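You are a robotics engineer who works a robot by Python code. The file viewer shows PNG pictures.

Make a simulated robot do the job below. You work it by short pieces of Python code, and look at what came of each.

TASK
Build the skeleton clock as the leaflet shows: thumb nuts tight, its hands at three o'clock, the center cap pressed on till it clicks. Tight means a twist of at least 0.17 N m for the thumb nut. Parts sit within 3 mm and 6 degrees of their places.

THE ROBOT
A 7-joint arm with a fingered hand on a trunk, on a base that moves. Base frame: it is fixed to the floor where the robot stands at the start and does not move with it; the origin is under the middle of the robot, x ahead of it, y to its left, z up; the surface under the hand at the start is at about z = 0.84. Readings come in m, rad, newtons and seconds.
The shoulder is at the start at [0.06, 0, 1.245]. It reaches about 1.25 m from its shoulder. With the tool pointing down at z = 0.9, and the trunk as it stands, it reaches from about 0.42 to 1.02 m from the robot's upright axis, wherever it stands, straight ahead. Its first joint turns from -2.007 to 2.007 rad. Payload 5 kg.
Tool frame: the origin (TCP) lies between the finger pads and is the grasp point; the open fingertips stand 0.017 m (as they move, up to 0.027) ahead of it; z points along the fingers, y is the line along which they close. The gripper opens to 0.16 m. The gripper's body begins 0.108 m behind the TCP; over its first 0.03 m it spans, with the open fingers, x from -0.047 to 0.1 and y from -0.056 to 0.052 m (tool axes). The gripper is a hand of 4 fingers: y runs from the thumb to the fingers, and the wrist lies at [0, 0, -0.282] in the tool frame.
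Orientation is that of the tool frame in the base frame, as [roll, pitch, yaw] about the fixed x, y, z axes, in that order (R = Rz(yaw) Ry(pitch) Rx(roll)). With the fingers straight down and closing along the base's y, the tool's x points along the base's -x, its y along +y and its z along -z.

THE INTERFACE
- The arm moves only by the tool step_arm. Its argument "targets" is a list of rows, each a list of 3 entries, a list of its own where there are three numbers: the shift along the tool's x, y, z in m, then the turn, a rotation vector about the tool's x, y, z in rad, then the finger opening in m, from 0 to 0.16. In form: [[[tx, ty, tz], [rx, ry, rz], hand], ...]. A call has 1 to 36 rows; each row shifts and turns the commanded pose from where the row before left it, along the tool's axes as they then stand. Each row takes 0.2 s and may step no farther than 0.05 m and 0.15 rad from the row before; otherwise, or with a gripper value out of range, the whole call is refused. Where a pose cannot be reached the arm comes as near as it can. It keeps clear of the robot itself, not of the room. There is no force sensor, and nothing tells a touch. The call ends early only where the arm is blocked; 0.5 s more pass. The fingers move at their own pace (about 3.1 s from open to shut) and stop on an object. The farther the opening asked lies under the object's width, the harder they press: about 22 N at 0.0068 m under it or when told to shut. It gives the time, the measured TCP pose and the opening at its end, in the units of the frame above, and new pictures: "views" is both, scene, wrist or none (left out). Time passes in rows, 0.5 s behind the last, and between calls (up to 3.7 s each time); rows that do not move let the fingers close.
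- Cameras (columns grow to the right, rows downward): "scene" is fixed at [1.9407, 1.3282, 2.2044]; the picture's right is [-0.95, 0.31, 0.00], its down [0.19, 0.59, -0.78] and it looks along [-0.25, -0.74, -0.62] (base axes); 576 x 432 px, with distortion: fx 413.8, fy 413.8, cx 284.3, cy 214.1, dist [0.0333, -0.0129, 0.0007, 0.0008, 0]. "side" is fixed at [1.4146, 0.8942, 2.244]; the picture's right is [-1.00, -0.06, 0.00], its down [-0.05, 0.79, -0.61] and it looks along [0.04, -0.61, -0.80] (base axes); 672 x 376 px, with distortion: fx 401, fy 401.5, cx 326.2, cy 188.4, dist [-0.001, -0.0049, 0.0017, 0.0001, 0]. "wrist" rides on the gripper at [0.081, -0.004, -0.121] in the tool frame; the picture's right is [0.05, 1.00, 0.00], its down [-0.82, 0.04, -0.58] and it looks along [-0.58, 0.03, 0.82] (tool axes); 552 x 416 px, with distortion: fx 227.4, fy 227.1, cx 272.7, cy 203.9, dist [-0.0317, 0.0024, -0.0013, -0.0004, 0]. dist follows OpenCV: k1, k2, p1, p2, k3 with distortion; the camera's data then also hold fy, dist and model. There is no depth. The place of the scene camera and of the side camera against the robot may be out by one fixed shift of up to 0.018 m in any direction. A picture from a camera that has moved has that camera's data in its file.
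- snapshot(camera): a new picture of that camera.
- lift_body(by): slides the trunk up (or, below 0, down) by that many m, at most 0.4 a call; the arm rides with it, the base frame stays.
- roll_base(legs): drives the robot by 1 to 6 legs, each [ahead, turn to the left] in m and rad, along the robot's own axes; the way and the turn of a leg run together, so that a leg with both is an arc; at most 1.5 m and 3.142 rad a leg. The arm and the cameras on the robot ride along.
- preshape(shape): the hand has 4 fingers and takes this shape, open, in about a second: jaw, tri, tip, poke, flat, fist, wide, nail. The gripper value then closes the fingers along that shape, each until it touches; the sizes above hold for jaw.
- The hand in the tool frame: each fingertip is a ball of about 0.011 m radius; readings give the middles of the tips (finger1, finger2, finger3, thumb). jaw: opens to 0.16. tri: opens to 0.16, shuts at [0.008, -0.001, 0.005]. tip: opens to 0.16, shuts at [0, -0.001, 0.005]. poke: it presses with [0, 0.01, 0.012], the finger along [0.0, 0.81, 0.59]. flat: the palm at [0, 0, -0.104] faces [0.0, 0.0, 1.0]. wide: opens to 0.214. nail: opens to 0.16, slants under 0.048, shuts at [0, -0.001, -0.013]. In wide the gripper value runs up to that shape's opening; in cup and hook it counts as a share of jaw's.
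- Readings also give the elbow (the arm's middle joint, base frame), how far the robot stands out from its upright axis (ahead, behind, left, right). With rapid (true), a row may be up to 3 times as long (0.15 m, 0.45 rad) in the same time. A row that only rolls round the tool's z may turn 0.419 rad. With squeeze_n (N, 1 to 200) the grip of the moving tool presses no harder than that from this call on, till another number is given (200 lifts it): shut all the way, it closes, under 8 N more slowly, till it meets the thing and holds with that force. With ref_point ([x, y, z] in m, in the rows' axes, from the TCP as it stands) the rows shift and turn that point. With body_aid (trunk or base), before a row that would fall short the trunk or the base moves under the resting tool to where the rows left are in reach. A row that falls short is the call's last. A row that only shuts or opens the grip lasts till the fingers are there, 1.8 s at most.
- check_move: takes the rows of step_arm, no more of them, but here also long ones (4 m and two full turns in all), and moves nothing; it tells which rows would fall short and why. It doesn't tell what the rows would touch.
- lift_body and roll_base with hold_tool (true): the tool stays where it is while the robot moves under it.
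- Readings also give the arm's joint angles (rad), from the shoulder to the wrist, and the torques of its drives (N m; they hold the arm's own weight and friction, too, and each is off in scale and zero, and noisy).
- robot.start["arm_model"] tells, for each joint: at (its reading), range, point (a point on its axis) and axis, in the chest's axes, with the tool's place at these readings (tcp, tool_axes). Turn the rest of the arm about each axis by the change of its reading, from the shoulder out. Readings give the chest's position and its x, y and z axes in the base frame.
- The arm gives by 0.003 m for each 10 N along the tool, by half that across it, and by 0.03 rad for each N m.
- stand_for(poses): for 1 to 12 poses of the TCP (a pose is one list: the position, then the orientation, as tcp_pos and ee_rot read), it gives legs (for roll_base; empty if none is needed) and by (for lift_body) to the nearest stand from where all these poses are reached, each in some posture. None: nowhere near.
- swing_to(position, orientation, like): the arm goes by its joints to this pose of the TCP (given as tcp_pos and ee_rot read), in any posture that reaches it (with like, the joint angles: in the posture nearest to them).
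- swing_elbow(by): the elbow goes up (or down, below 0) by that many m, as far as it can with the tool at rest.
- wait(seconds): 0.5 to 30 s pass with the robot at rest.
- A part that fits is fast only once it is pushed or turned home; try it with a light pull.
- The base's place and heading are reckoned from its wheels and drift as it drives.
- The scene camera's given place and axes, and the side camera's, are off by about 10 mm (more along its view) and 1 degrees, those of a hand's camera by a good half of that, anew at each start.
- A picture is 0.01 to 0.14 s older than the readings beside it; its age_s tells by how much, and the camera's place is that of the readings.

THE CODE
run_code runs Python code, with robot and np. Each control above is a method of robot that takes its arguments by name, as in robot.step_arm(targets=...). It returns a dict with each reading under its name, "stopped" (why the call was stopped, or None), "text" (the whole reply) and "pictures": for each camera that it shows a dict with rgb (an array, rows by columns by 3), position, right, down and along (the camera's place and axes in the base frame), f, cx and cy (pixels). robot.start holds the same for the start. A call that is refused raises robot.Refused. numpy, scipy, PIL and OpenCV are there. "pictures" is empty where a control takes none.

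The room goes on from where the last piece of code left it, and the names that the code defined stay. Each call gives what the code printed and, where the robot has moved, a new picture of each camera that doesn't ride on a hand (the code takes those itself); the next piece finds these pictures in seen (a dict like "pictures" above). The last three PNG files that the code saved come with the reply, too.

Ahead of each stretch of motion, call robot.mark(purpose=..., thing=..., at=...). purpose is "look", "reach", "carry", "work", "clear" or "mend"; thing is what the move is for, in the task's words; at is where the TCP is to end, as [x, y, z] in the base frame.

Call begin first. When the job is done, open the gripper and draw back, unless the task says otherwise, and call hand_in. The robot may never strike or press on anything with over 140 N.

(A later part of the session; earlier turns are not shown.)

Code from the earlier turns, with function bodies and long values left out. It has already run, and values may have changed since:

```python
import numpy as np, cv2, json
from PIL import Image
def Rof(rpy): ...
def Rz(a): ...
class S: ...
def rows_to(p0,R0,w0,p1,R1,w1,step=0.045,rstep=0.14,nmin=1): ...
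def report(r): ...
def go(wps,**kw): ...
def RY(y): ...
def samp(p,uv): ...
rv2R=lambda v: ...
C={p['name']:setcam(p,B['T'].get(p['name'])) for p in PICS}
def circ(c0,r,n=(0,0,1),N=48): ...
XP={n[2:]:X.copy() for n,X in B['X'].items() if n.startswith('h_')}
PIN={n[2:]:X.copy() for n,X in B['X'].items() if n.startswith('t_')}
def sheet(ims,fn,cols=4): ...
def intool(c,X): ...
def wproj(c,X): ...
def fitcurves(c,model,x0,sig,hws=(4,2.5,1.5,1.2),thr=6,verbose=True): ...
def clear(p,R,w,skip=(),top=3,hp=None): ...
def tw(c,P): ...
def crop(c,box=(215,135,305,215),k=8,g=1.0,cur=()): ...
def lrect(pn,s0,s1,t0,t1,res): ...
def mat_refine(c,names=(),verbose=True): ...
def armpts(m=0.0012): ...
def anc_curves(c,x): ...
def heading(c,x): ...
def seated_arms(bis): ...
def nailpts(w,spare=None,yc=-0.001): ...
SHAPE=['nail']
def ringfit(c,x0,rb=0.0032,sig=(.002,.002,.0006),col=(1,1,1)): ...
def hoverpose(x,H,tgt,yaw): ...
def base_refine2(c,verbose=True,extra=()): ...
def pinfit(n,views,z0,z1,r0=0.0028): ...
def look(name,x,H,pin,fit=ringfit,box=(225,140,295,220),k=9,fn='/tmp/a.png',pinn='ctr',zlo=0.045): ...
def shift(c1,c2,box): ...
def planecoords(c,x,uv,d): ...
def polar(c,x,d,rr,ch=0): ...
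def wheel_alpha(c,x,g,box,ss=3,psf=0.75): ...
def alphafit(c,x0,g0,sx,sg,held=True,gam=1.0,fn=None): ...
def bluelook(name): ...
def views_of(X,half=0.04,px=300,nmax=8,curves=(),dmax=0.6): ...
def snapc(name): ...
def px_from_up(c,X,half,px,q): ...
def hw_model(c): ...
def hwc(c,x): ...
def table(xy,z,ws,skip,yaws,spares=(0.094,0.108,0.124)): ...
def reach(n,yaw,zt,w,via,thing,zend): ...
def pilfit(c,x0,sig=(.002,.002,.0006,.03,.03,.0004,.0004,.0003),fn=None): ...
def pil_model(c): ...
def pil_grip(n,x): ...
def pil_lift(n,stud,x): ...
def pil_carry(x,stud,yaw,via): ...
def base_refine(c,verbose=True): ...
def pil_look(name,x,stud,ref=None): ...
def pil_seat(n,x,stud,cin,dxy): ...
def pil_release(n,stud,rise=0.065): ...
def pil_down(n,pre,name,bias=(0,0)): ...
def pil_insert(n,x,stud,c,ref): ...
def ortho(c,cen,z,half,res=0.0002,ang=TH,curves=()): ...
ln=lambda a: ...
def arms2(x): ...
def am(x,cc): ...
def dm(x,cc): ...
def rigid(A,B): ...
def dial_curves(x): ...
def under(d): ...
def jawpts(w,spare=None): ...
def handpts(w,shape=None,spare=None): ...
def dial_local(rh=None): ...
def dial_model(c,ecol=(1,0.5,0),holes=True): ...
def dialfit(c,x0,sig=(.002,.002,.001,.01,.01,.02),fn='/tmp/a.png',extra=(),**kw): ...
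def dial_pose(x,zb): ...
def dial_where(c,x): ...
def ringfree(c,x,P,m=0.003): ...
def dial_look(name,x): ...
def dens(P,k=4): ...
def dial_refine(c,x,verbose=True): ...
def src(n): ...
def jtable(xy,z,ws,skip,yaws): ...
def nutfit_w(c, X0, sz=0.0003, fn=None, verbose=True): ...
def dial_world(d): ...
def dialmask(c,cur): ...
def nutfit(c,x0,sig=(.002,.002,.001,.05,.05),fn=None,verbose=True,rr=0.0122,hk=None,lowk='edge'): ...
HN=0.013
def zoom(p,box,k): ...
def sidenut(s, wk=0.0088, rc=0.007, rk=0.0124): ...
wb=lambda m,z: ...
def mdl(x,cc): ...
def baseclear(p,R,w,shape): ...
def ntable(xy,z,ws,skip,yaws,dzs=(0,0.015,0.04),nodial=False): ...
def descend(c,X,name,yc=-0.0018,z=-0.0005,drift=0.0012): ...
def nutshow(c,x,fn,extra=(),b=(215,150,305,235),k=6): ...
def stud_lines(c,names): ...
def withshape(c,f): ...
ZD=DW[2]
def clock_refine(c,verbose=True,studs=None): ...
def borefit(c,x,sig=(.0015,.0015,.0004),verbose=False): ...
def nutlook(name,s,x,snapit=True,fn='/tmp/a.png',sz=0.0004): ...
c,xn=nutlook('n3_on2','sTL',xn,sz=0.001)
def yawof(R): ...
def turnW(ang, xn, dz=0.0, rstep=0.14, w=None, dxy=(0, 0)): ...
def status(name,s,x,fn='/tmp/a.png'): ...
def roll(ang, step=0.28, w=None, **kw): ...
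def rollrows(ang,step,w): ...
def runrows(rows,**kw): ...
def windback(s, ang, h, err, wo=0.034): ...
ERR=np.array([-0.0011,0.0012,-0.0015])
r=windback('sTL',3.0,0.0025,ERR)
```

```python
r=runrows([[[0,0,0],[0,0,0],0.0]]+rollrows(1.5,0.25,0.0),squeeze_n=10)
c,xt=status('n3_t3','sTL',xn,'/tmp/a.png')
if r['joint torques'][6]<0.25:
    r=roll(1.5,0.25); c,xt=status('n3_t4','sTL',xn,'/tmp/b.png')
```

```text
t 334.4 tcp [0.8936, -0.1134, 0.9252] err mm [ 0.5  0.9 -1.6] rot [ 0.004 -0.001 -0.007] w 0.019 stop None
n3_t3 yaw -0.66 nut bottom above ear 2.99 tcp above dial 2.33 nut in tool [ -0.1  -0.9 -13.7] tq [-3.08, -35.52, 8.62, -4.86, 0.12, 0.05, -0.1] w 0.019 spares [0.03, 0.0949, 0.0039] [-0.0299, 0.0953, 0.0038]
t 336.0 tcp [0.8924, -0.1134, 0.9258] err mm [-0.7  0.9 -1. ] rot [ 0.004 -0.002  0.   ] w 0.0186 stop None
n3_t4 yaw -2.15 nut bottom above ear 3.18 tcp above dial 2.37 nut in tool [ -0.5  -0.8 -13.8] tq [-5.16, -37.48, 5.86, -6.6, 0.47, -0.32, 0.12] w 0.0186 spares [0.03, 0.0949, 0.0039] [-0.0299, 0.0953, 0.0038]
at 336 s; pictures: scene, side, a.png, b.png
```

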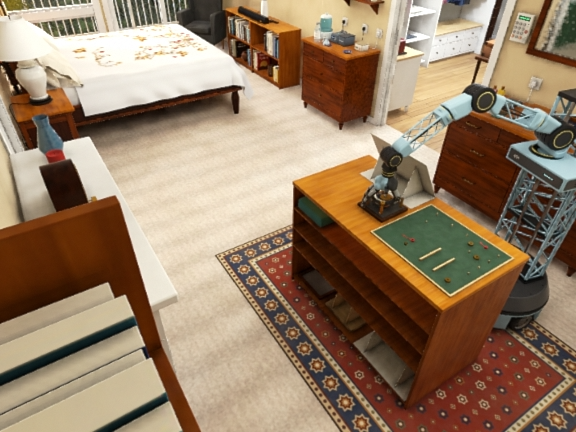

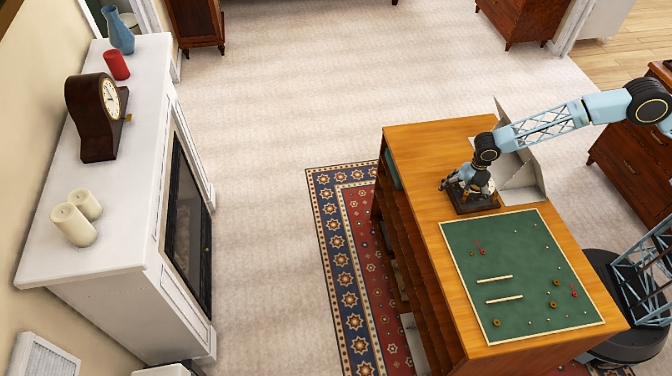

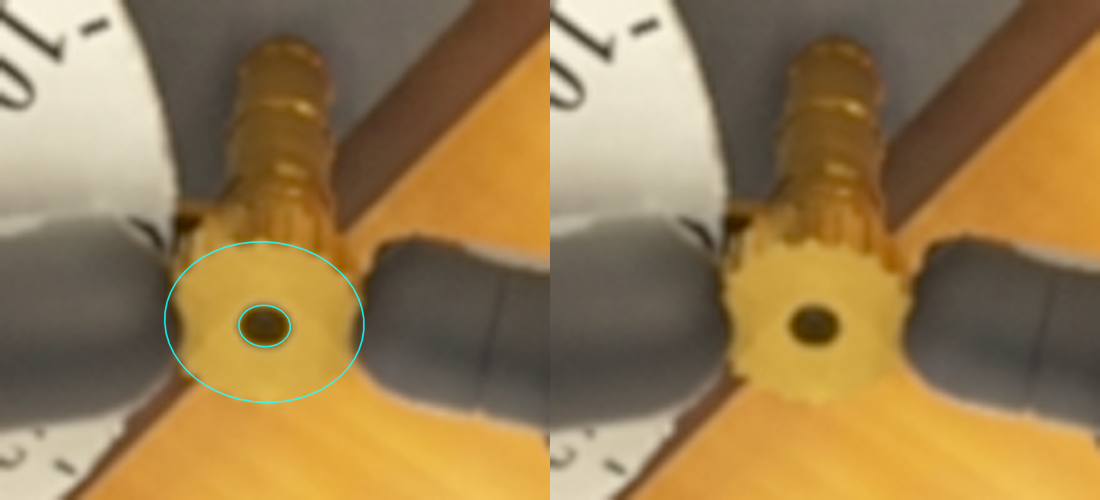

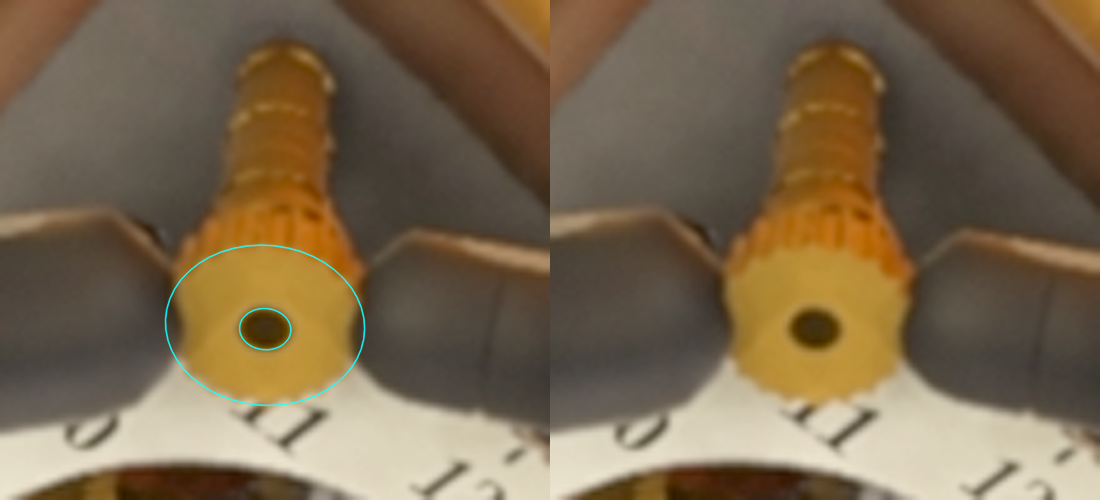

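```python
print([n for n in C if n.startswith('leaf')])
def ribphase(c,s,x=None,N=20,show_=False):
    m=lambda y:[(circ([PIN[s][0]+y[1],PIN[s][1]+y[2],y[0]],0.00315,(0,0,-1),N=24),(1,1,0.3),None)]
    y=fitcurves(c,m,[c['T'][0][2]+0.0135 if c.get('shp')=='nail' else c['T'][0][2]-0.006,0,0],[0.004,0.0002,0.0002],hws=(3,1.5,1.2),thr=4,verbose=False); X=np.r_[PIN[s][:2]+y[1:],y[0]]
    yw=yawof(c['T'][1]); th=np.linspace(-np.pi,np.pi,360,endpoint=False); rr=np.linspace(0.009,0.015,25)
    P=X+np.stack([np.cos(th+yw)[None]*rr[:,None],np.sin(th+yw)[None]*rr[:,None],0*th[None]*rr[:,None]],-1)
    return samp(c,wproj(c,P.reshape(-1,3)).reshape(25,360,2))
ims=[]
for n_ in ('n3_on2b','n3_t1','n3_t2','n3_b1','n3_t3','n3_t4'):
    c=clock_refine(C[n_],verbose=False); im=ribphase(c,'sTL'); im=np.clip(im,0,255).astype(np.uint8); im=cv2.resize(im,None,fx=3,fy=4,interpolation=cv2.INTER_CUBIC); cv2.putText(im,n_,(3,13),cv2.FONT_HERSHEY_SIMPLEX,0.45,(0,0,255),1); ims.append(im)
Image.fromarray(np.vstack(ims)).save('/tmp/a.png')
L_=[n for n in C if n.startswith('leaf')]
Image.fromarray(lrect(L_[-1],0.0,0.40,0.0,0.29,0.0003)).save('/tmp/b.png')
Image.fromarray(lrect(L_[0],0.0,0.40,0.0,0.29,0.0003)).save('/tmp/c.png')
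```

```text
['leaf1', 'leaf2', 'leaf3', 'leaf4']
at 336 s; pictures: a.png, b.png, c.png
```

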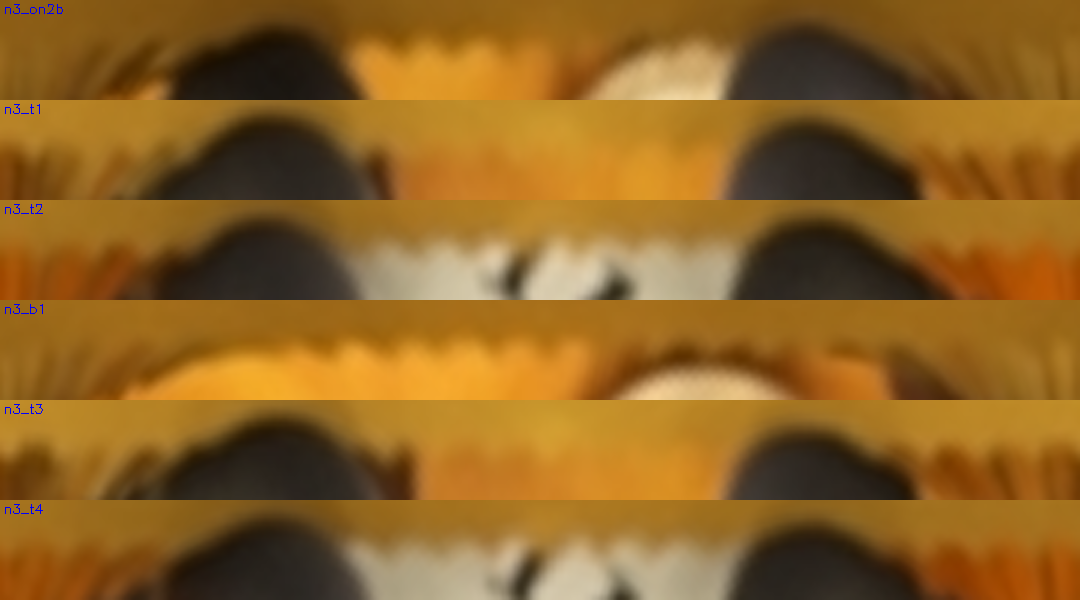

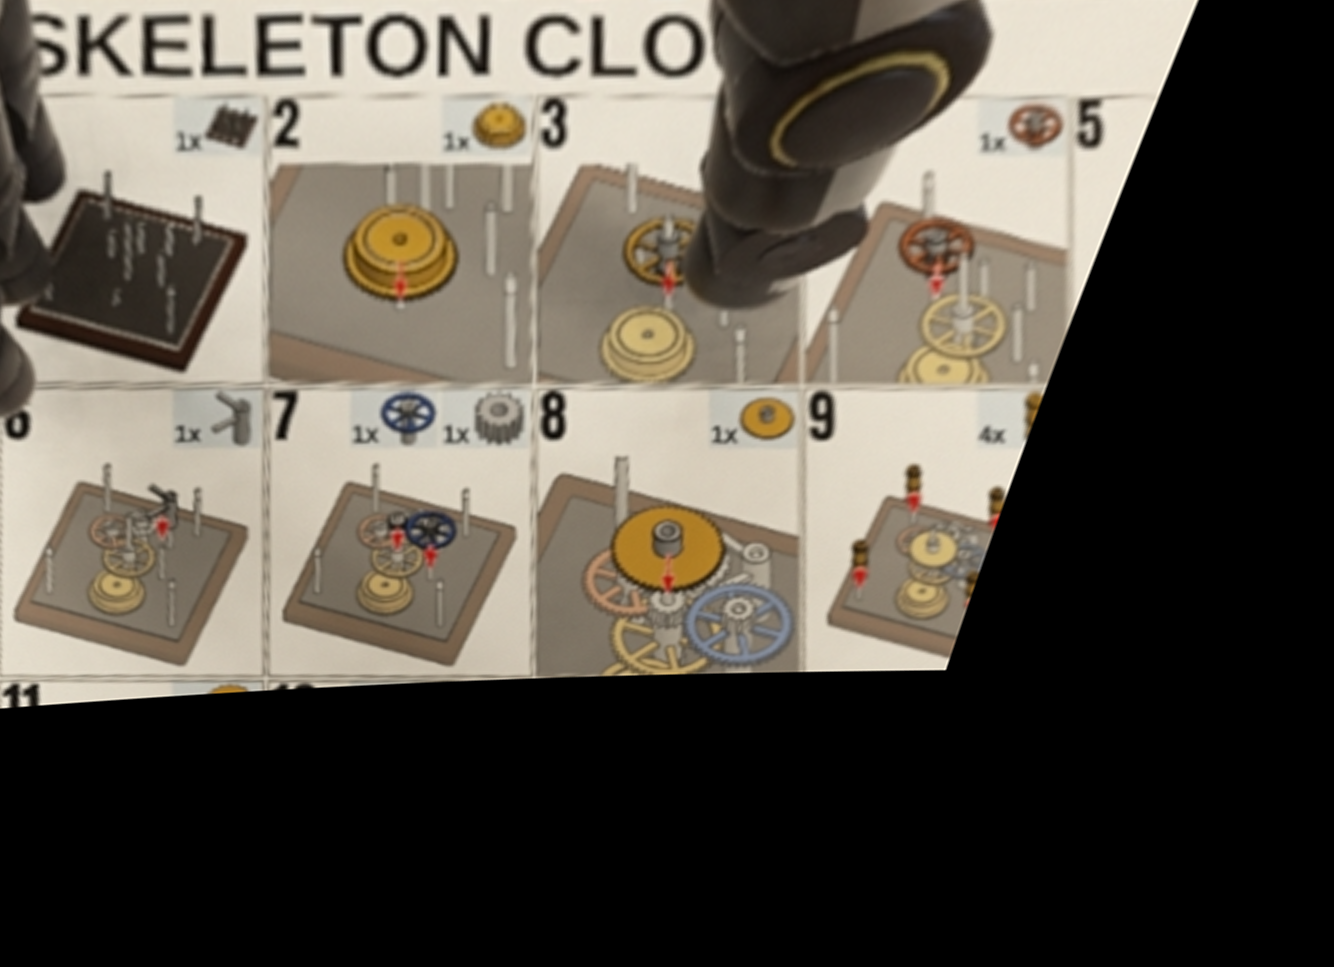

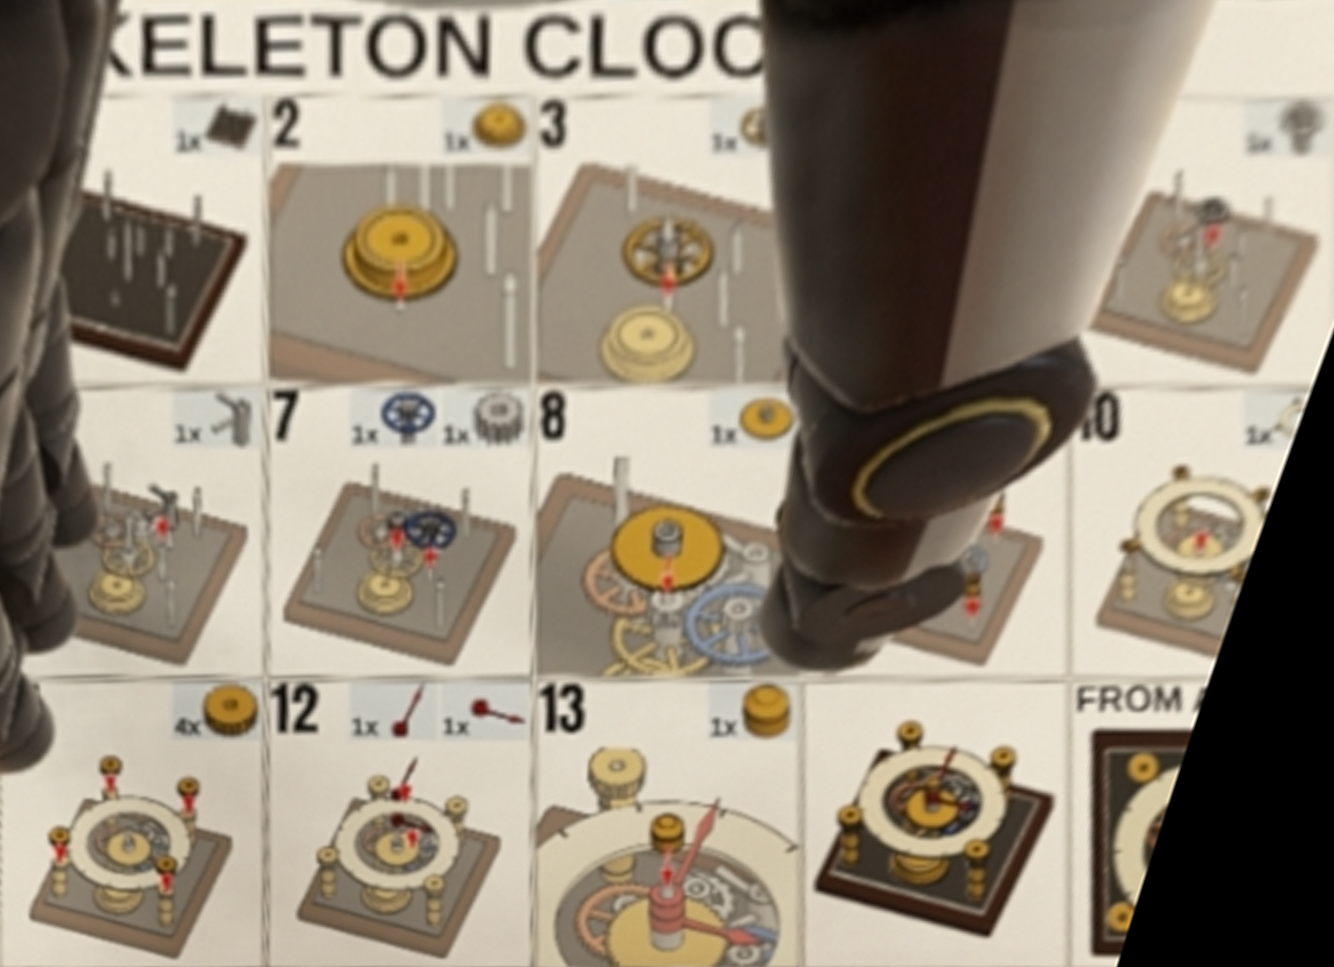

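```python
def ribprof(c,X):
    yw=yawof(c['T'][1]); th=np.linspace(-np.pi,np.pi,720,endpoint=False); rr=np.linspace(0.0116,0.0128,5)
    P=X+np.stack([np.cos(th+yw)[None]*rr[:,None],np.sin(th+yw)[None]*rr[:,None],0*th[None]*rr[:,None]],-1)
    I=samp(c,wproj(c,P.reshape(-1,3)).reshape(5,720,2)).mean(0)
    Pi=X+np.stack([np.cos(th+yw)*0.0095,np.sin(th+yw)*0.0095,0*th],-1); Po=X+np.stack([np.cos(th+yw)*0.0142,np.sin(th+yw)*0.0142,0*th],-1)
    from scipy.ndimage import gaussian_filter1d as g1
    A=g1(samp(c,wproj(c,Pi).reshape(1,720,2))[0],14,axis=0,mode='wrap'); B=g1(samp(c,wproj(c,Po).reshape(1,720,2))[0],14,axis=0,mode='wrap')
    d=A-B; v=((I-g1(I,14,axis=0,mode='wrap'))*d).sum(1)/np.sqrt((d*d).sum(1)+25)
    return th,v
def nutX(c,s):
    m=lambda y:[(circ([PIN[s][0]+y[1],PIN[s][1]+y[2],y[0]],0.00315,(0,0,-1),N=24),(1,1,0.3),None)]
    y=fitcurves(c,m,[ZD+0.0155,0,0],[0.004,0.0002,0.0002],hws=(3,1.5,1.2),thr=4,verbose=False); return np.r_[PIN[s][:2]+y[1:],y[0]]
c=mat_refine(C['n3_pre2'],verbose=False); th,v=ribprof(c,XP['nut3']); print([(N,round(abs((v*np.exp(-1j*N*th)).mean()),2)) for N in range(16,27)])
def ribs(c,X,N=20):
    th,v=ribprof(c,X); out=[]
    for k in (np.abs(th)<0.85,np.abs(th)>np.pi-0.85):
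        z=(v*np.exp(-1j*N*th))[k].mean(); out.append((round(float(-np.angle(z)/N),3),round(float(abs(z)),2)))
    return out
for n_ in ('n3_on2b','n3_t1','n3_t2','n3_b1','n3_t3','n3_t4'):
    c=clock_refine(C[n_],verbose=False); print(n_,round(yawof(c['T'][1]),3),[ribs(c,nutX(c,'sTL'),N) for N in (20,22)])
```

```text
[(16, np.float64(0.83)), (17, np.float64(0.62)), (18, np.float64(0.78)), (19, np.float64(2.42)), (20, np.float64(8.43)), (21, np.float64(2.8)), (22, np.float64(0.14)), (23, np.float64(0.58)), (24, np.float64(0.2)), (25, np.float64(0.12)), (26, np.float64(0.28))]
n3_on2b 0.85 [[(0.129, 5.88), (0.03, 1.09)], [(0.081, 2.61), (0.098, 1.35)]]
n3_t1 -0.657 [[(-0.143, 2.08), (-0.137, 5.68)], [(-0.125, 0.48), (-0.138, 1.48)]]
n3_t2 -2.155 [[(-0.096, 8.55), (-0.11, 4.36)], [(-0.094, 5.5), (-0.088, 2.62)]]
n3_b1 0.85 [[(0.04, 3.27), (0.014, 0.28)], [(-0.004, 4.44), (0.048, 1.12)]]
n3_t3 -0.655 [[(0.007, 3.21), (0.033, 8.28)], [(-0.053, 1.59), (0.033, 2.61)]]
n3_t4 -2.15 [[(0.018, 7.78), (0.018, 3.4)], [(0.022, 4.69), (-0.002, 1.82)]]
at 336 s; pictures: none, as the robot has not moved
```

```python
r=go([dict(p=S.p+[0,0,0.003])])
c,xt=status('n3_pull','sTL',xn); print(ribs(c,nutX(c,'sTL')))
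```

```text
t 336.5 tcp [0.8932, -0.1144, 0.9255] err mm [ 0.1 -0.1 -4.3] rot [ 0.006 -0.001  0.   ] w 0.0183 stop None
n3_pull yaw -2.15 nut bottom above ear 3.07 tcp above dial 3.54 nut in tool [ -0.3  -0.7 -12.5] tq [-5.05, -38.28, 4.78, -7.14, 0.38, -0.02, 0.04] w 0.0183 spares [0.03, 0.0949, 0.0039] [-0.0299, 0.0953, 0.0038]
[(0.021, 7.15), (0.016, 4.54)]
at 337 s; pictures: scene, side, a.png
```

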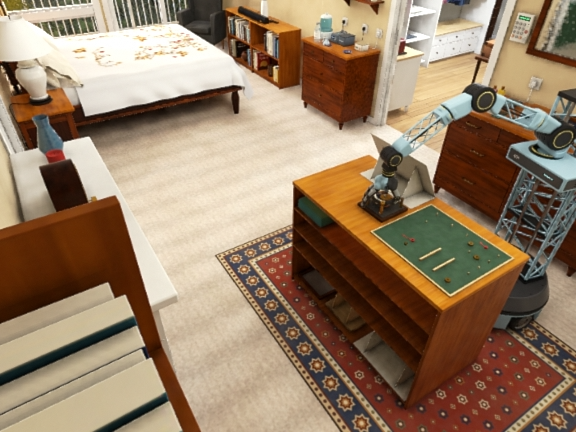

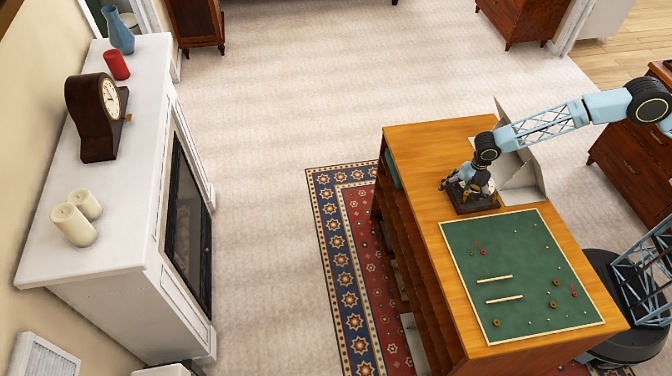

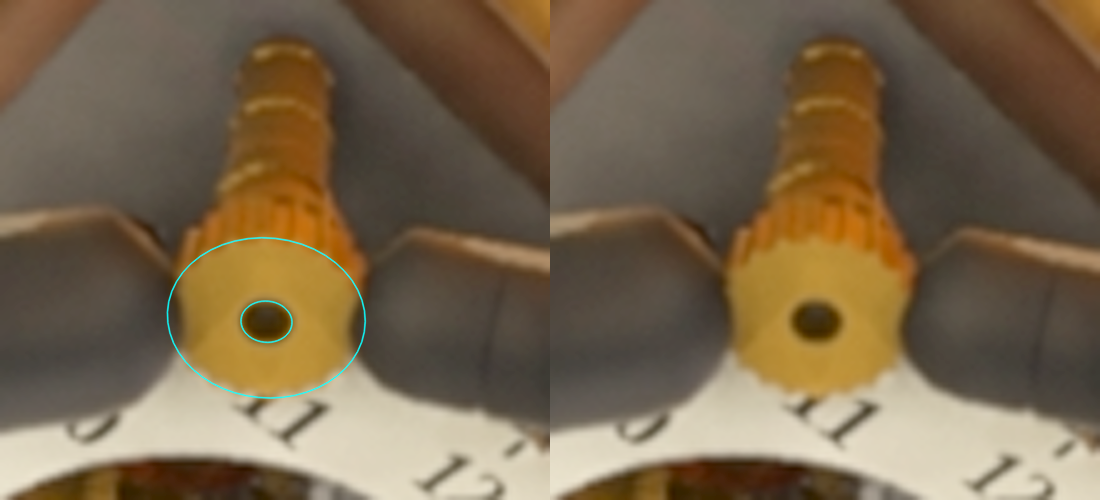

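```python
LOG={}
def wrapp(a): return (a+np.pi/20)%(np.pi/10)-np.pi/20
def ribph(c,s):
    (a,wa),(b,wb)=ribs(c,nutX(c,s)); z=wa**2*np.exp(1j*20*a)+wb**2*np.exp(1j*20*b); return float(np.angle(z)/20)
def stroke(s,back,fwd,h,err,name,sq=10,wo=0.034,step=0.38,fn='/tmp/a.png'):
    c0=LOG[s]; y0=yawof(S.R); p1=np.r_[PIN[s][:2],ZD+h]-err
    rows=[[[0,0,0],[0,0,0],wo]]
    if np.linalg.norm(p1-S.p)>0.0003 or abs(S.R[2,2])<0.99999: rows+=rows_to(S.p,S.R,wo,p1,RY(y0),wo,0.045,0.14,1)
    rows+=rollrows(-back,0.41,wo)+[[[0,0,0],[0,0,0],0.0]]+rollrows(fwd,step,0.0)
    r=runrows(rows[:36],squeeze_n=sq)
    if rows[36:] and not r['stopped']: r=runrows(rows[36:])
    c,xt=status(name,s,np.r_[0,0,-0.013 if SHAPE[0]=='nail' else 0.006],fn); ph=ribph(c,s)
    print('slip mod 0.314:',round(wrapp(ph-(c0-back)),3)); LOG[s]=ph; return c
LOG['sTL']=0.02
c=stroke('sTL',3.0,3.0,0.002,ERR,'n3_t5')
```

```text
t 342.9 tcp [0.8935, -0.1137, 0.9238] err mm [ 0.4  0.6 -2.5] rot [ 0.004  0.005 -0.006] w 0.0188 stop None
n3_t5 yaw -2.15 nut bottom above ear 2.47 tcp above dial 0.64 nut in tool [ -0.   -0.6 -14.8] tq [-4.84, -37.02, 3.84, -6.39, 0.35, -0.35, -0.13] w 0.0188 spares [0.03, 0.0949, 0.0039] [-0.0294, 0.0966, 0.0045]
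slip mod 0.314: -0.04
at 343 s; pictures: scene, side, a.png
```

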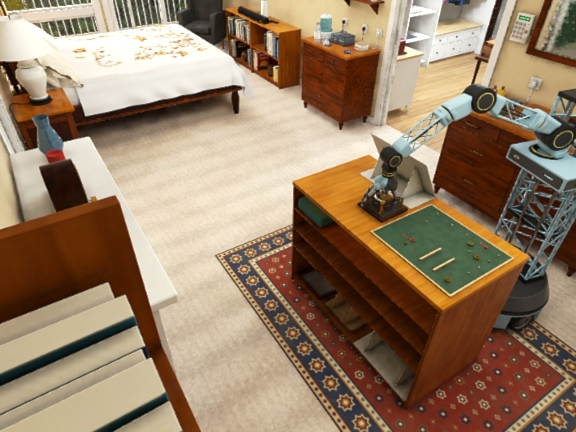

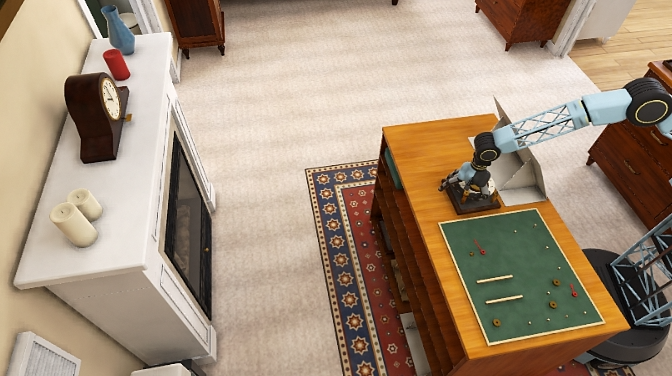

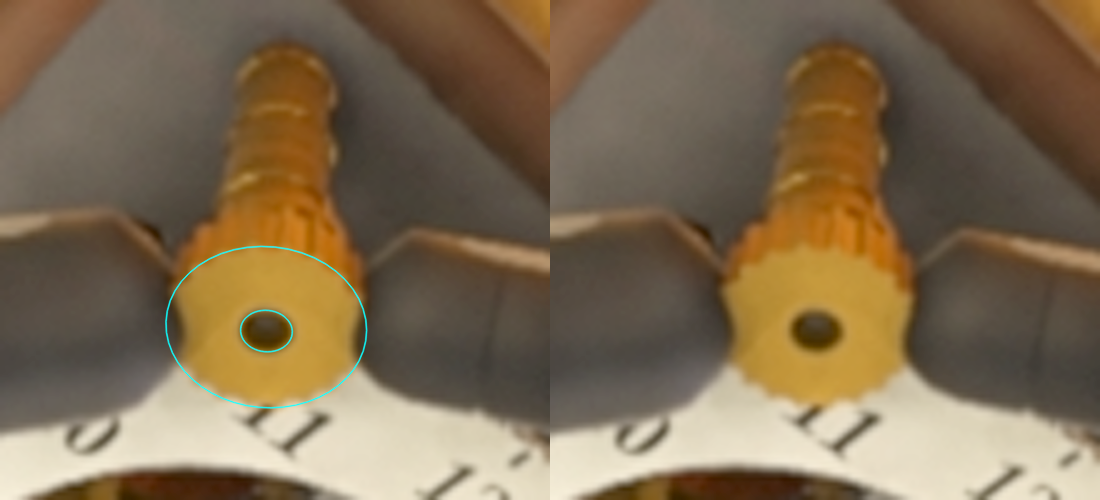

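```python
c=stroke('sTL',3.0,3.0,0.0027,ERR,'n3_t6')
```

```text
t 349.7 tcp [0.8927, -0.1143, 0.9253] err mm [-0.4 -0.  -1.7] rot [ 0.003  0.003 -0.006] w 0.0201 stop None
n3_t6 yaw -2.15 nut bottom above ear 2.12 tcp above dial 2.31 nut in tool [  0.   -0.7 -12.8] tq [-4.2, -36.12, 4.28, -5.83, 0.19, -0.48, 0.11] w 0.0201 spares [0.03, 0.0995, 0.0022] [-0.0304, 0.0953, 0.0044]
slip mod 0.314: 0.011
at 350 s; pictures: scene, side, a.png
```

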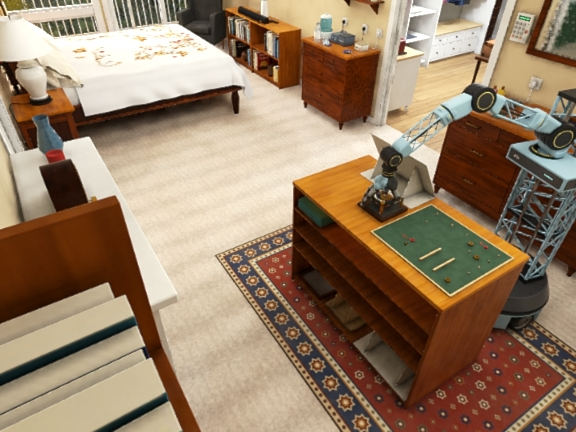

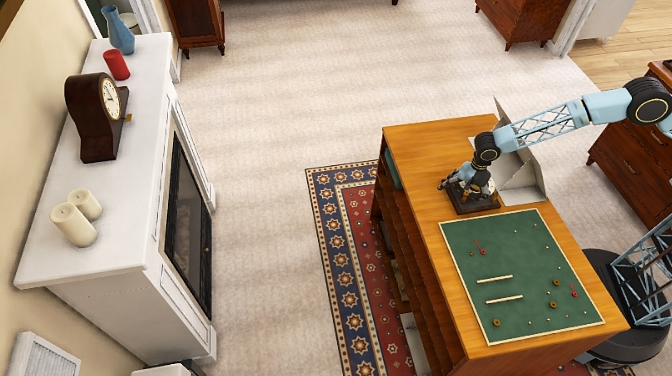

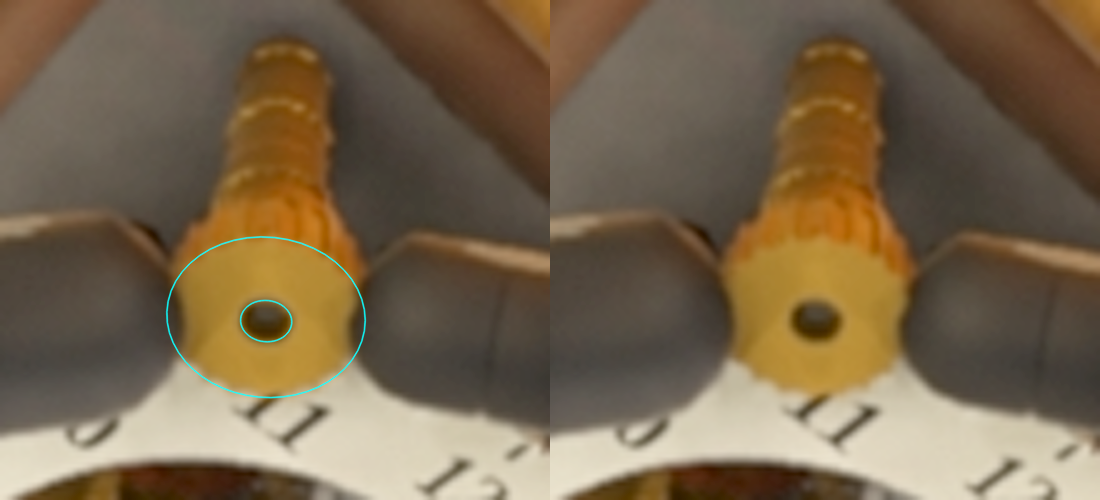

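```python
c=stroke('sTL',3.0,3.0,0.0024,ERR,'n3_t7')
```

```text
t 356.5 tcp [0.8913, -0.1127, 0.9246] err mm [-1.8  1.6 -2.1] rot [ 0.006 -0.002 -0.009] w 0.0196 stop None
n3_t7 yaw -2.16 nut bottom above ear 1.61 tcp above dial 2.28 nut in tool [ -0.7  -0.2 -12.3] tq [-4.15, -35.67, 3.77, -6.49, 0.18, -0.2, 0.09] w 0.0196 spares [0.0295, 0.0945, 0.0051] [-0.0304, 0.0953, 0.0044]
slip mod 0.314: -0.133
at 357 s; pictures: scene, side, a.png
```

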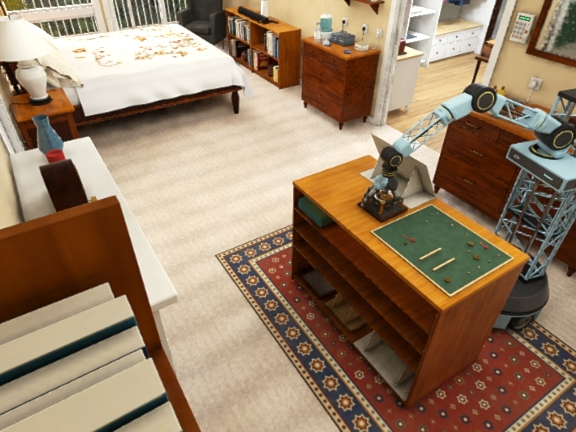

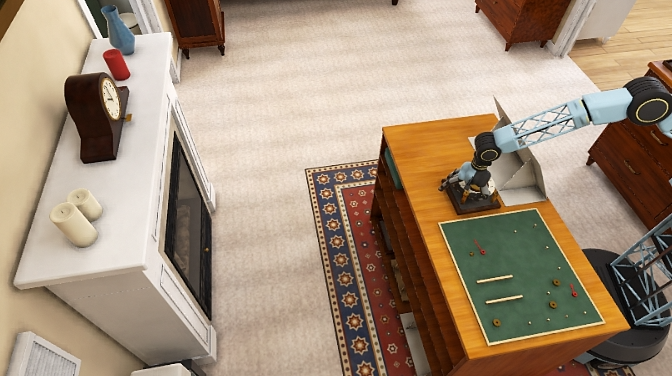

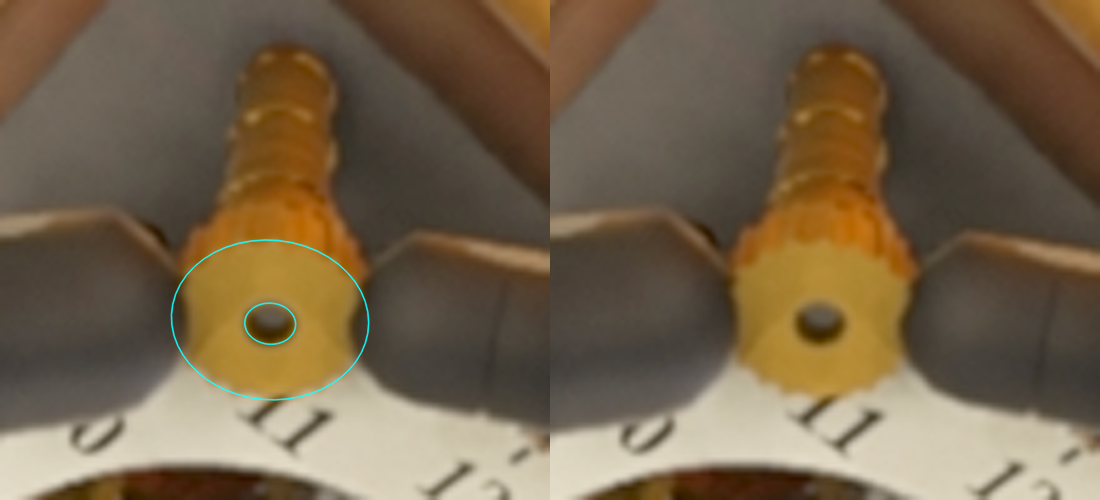

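```python
c=stroke('sTL',3.0,3.0,0.002,ERR,'n3_t8')
```

```text
t 363.3 tcp [0.8914, -0.113, 0.9246] err mm [-1.7  1.3 -1.7] rot [ 0.006  0.002 -0.006] w 0.0188 stop None
n3_t8 yaw -2.15 nut bottom above ear 1.21 tcp above dial 2.31 nut in tool [ -0.5  -0.6 -11.9] tq [-5.45, -36.37, 5.13, -5.79, 0.46, -0.44, -0.07] w 0.0188 spares [0.0304, 0.0949, 0.0057] [-0.0304, 0.0953, 0.0044]
slip mod 0.314: 0.004
at 363 s; pictures: scene, side, a.png
```

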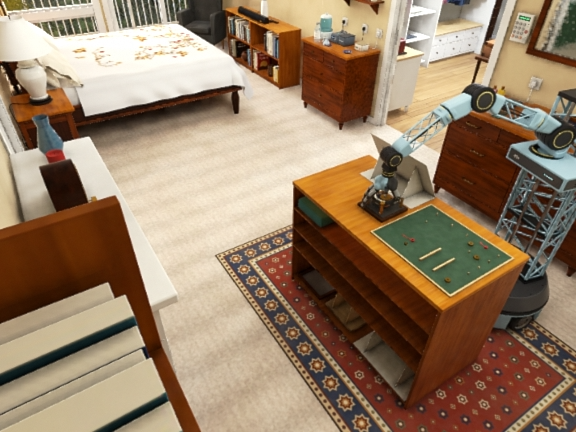

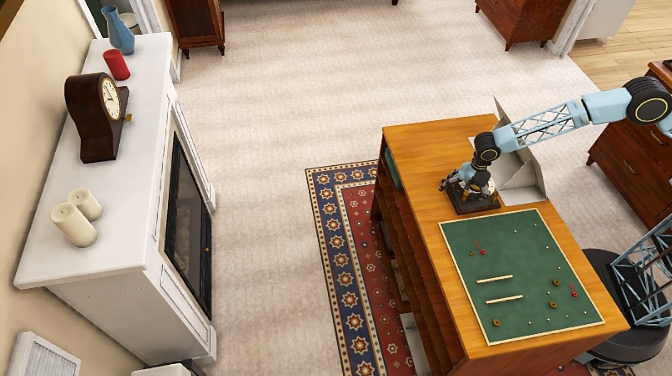

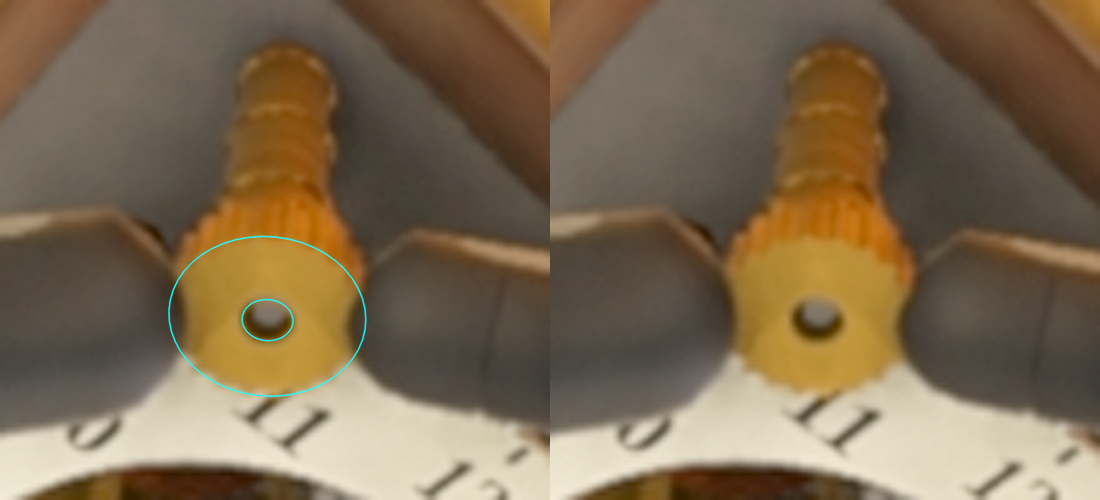

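```python
c=stroke('sTL',3.0,3.0,0.0015,ERR,'n3_t9')
```

```text
t 370.1 tcp [0.8921, -0.1145, 0.9242] err mm [-1.  -0.2 -1.6] rot [ 0.001  0.001 -0.009] w 0.0198 stop None
n3_t9 yaw -2.16 nut bottom above ear 0.55 tcp above dial 0.8 nut in tool [  0.3  -0.7 -12.8] tq [-4.27, -36.44, 3.7, -6.19, 0.2, -0.18, 0.07] w 0.0198 spares [0.0303, 0.0944, 0.0041] [-0.03, 0.0944, 0.0039]
slip mod 0.314: 0.117
at 370 s; pictures: scene, side, a.png
```

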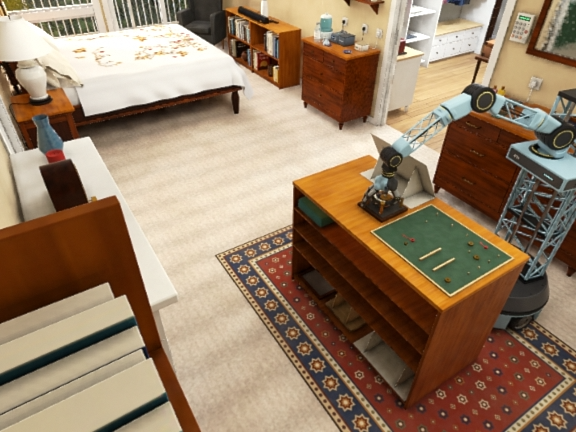

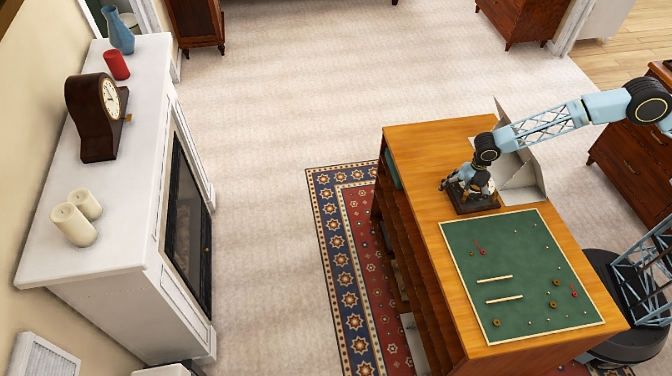

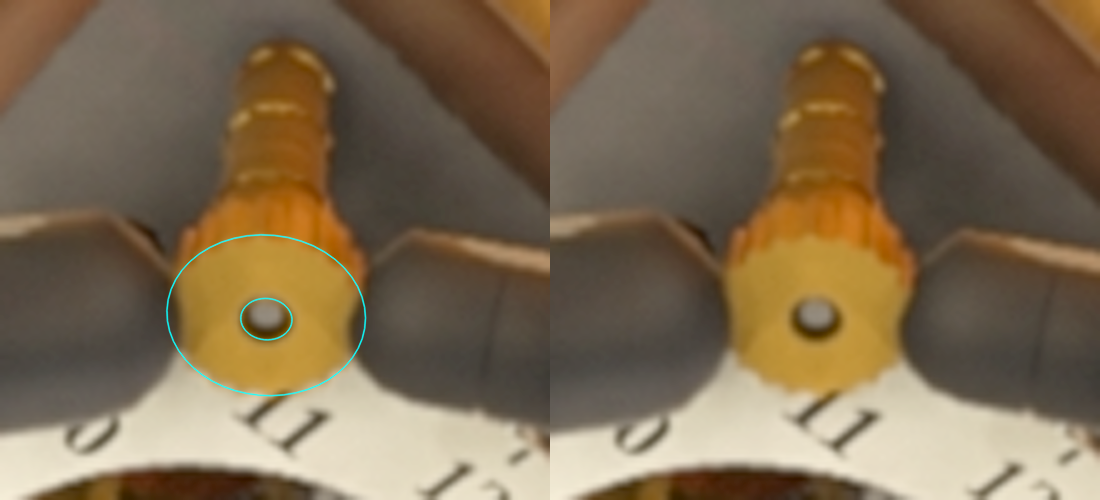

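```python
c=stroke('sTL',3.0,1.5,0.0015,ERR,'n3_t10',sq=14,step=0.3)
```

```text
t 376.0 tcp [0.8933, -0.1128, 0.9241] err mm [ 0.2  1.5 -1.7] rot [ 0.    -0.003 -0.001] w 0.0192 stop None
n3_t10 yaw -0.65 nut bottom above ear 0.22 tcp above dial 1.59 nut in tool [ -0.1  -0.6 -11.6] tq [-2.11, -34.71, 8.13, -3.87, 0.15, 0.31, 0.1] w 0.0192 spares [0.0302, 0.0957, 0.0038] [-0.0303, 0.102, 0.0018]
slip mod 0.314: 0.026
at 376 s; pictures: scene, side, a.png
```

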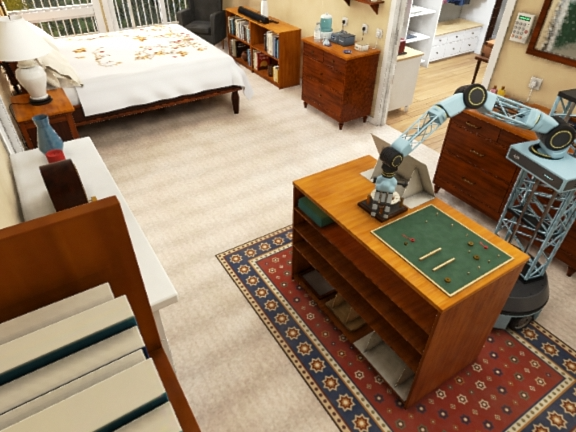

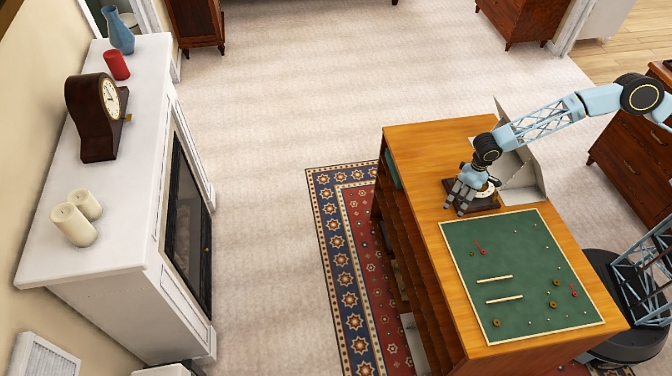

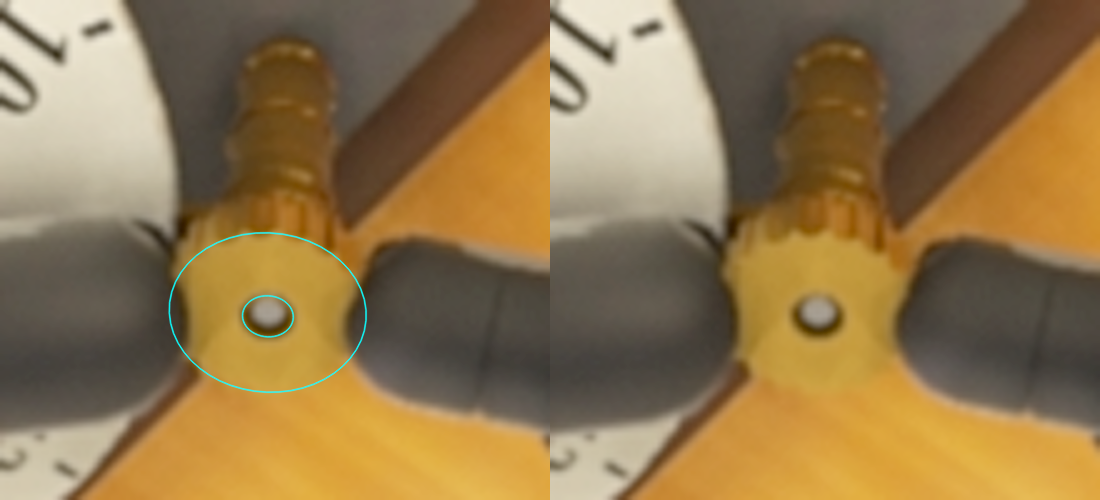

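```python
def more(s,ang,name,step=0.25,fn='/tmp/a.png',**kw):
    r=roll(ang,step,**kw); c,xt=status(name,s,np.r_[0,0,-0.012 if SHAPE[0]=='nail' else 0.007],fn); ph=ribph(c,s); sl=wrapp(ph-LOG[s]); LOG[s]=ph
    print('slip mod 0.314:',round(sl,3),'tips',r['fingertips'][1],r['fingertips'][3]); return r,sl
r,sl=more('sTL',0.75,'n3_t11')
if r['joint torques'][6]<0.22 and abs(sl)<0.05: r,sl=more('sTL',0.75,'n3_t12',fn='/tmp/b.png')
```

```text
t 377.1 tcp [0.8933, -0.1142, 0.9233] err mm [ 0.2  0.1 -2.5] rot [ 0.006  0.    -0.005] w 0.0192 stop None
n3_t11 yaw -1.4 nut bottom above ear 0.75 tcp above dial 1.32 nut in tool [  0.4  -0.4 -12.4] tq [-3.72, -34.79, 6.2, -4.2, 0.2, 0.52, -0.02] w 0.0192 spares [0.0296, 0.095, 0.004] [-0.0301, 0.0943, 0.0037]
slip mod 0.314: 0.0 tips [-0.0005, 0.0191, -0.0121] [-0.0004, -0.0224, -0.0146]
t 378.0 tcp [0.8929, -0.1143, 0.9237] err mm [-0.2 -0.  -2.1] rot [ 0.003  0.002 -0.004] w 0.0188 stop None
n3_t12 yaw -2.15 nut bottom above ear 0.15 tcp above dial 1.35 nut in tool [ -0.1  -0.5 -11.8] tq [-5.2, -36.45, 5.24, -5.94, 0.53, -0.44, -0.03] w 0.0188 spares [0.0296, 0.095, 0.004] [-0.0301, 0.0943, 0.0037]
slip mod 0.314: 0.006 tips [-0.0005, 0.0191, -0.0121] [-0.0004, -0.0224, -0.0146]
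at 378 s; pictures: scene, side, a.png, b.png
```

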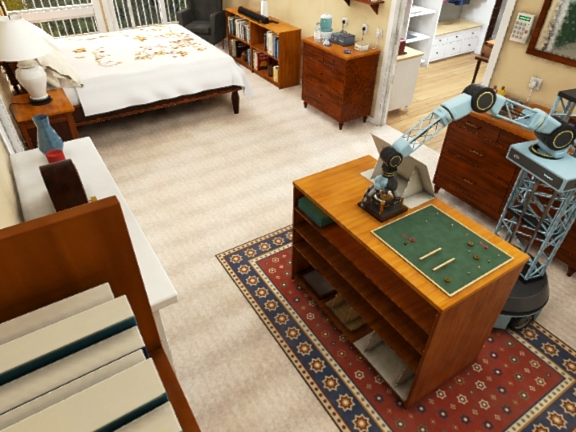

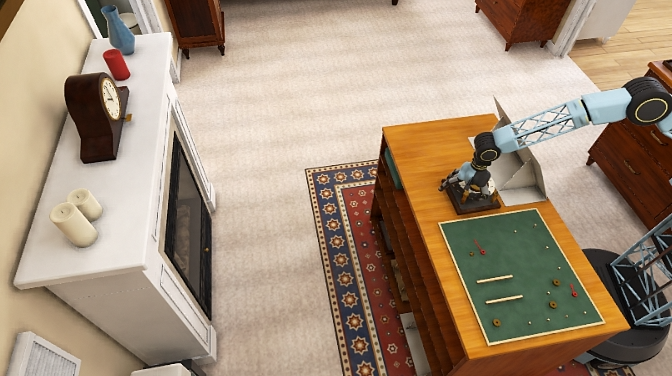

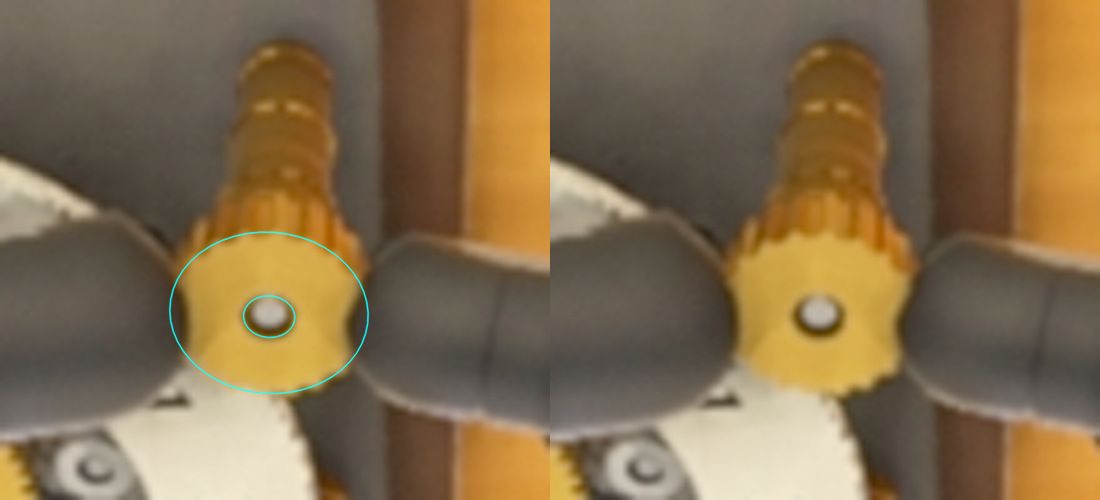

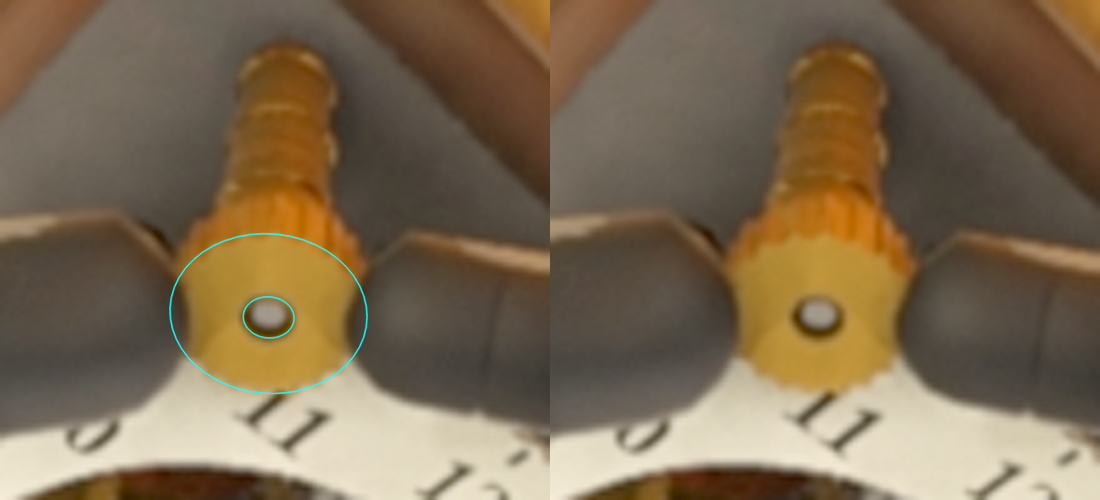

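```python
c=stroke('sTL',3.0,1.2,0.0013,ERR,'n3_t13',sq=14,step=0.3); print(S.last['fingertips'])
```

```text
t 383.7 tcp [0.8925, -0.1122, 0.9248] err mm [-0.6  2.1 -1. ] rot [ 0.     0.003 -0.002] w 0.0188 stop None
n3_t13 yaw -0.35 nut bottom above ear 0.13 tcp above dial 1.38 nut in tool [  0.1  -0.4 -11.8] tq [-1.37, -36.36, 8.61, -4.26, -0.13, 0.31, 0.05] w 0.0188 spares [0.0302, 0.0972, 0.0043] [-0.03, 0.0966, 0.0037]
slip mod 0.314: -0.038
[[0.0302, 0.0972, 0.0043], [-0.0005, 0.0191, -0.0121], [-0.03, 0.0966, 0.0037], [-0.0004, -0.0224, -0.0146]]
at 384 s; pictures: scene, side, a.png
```

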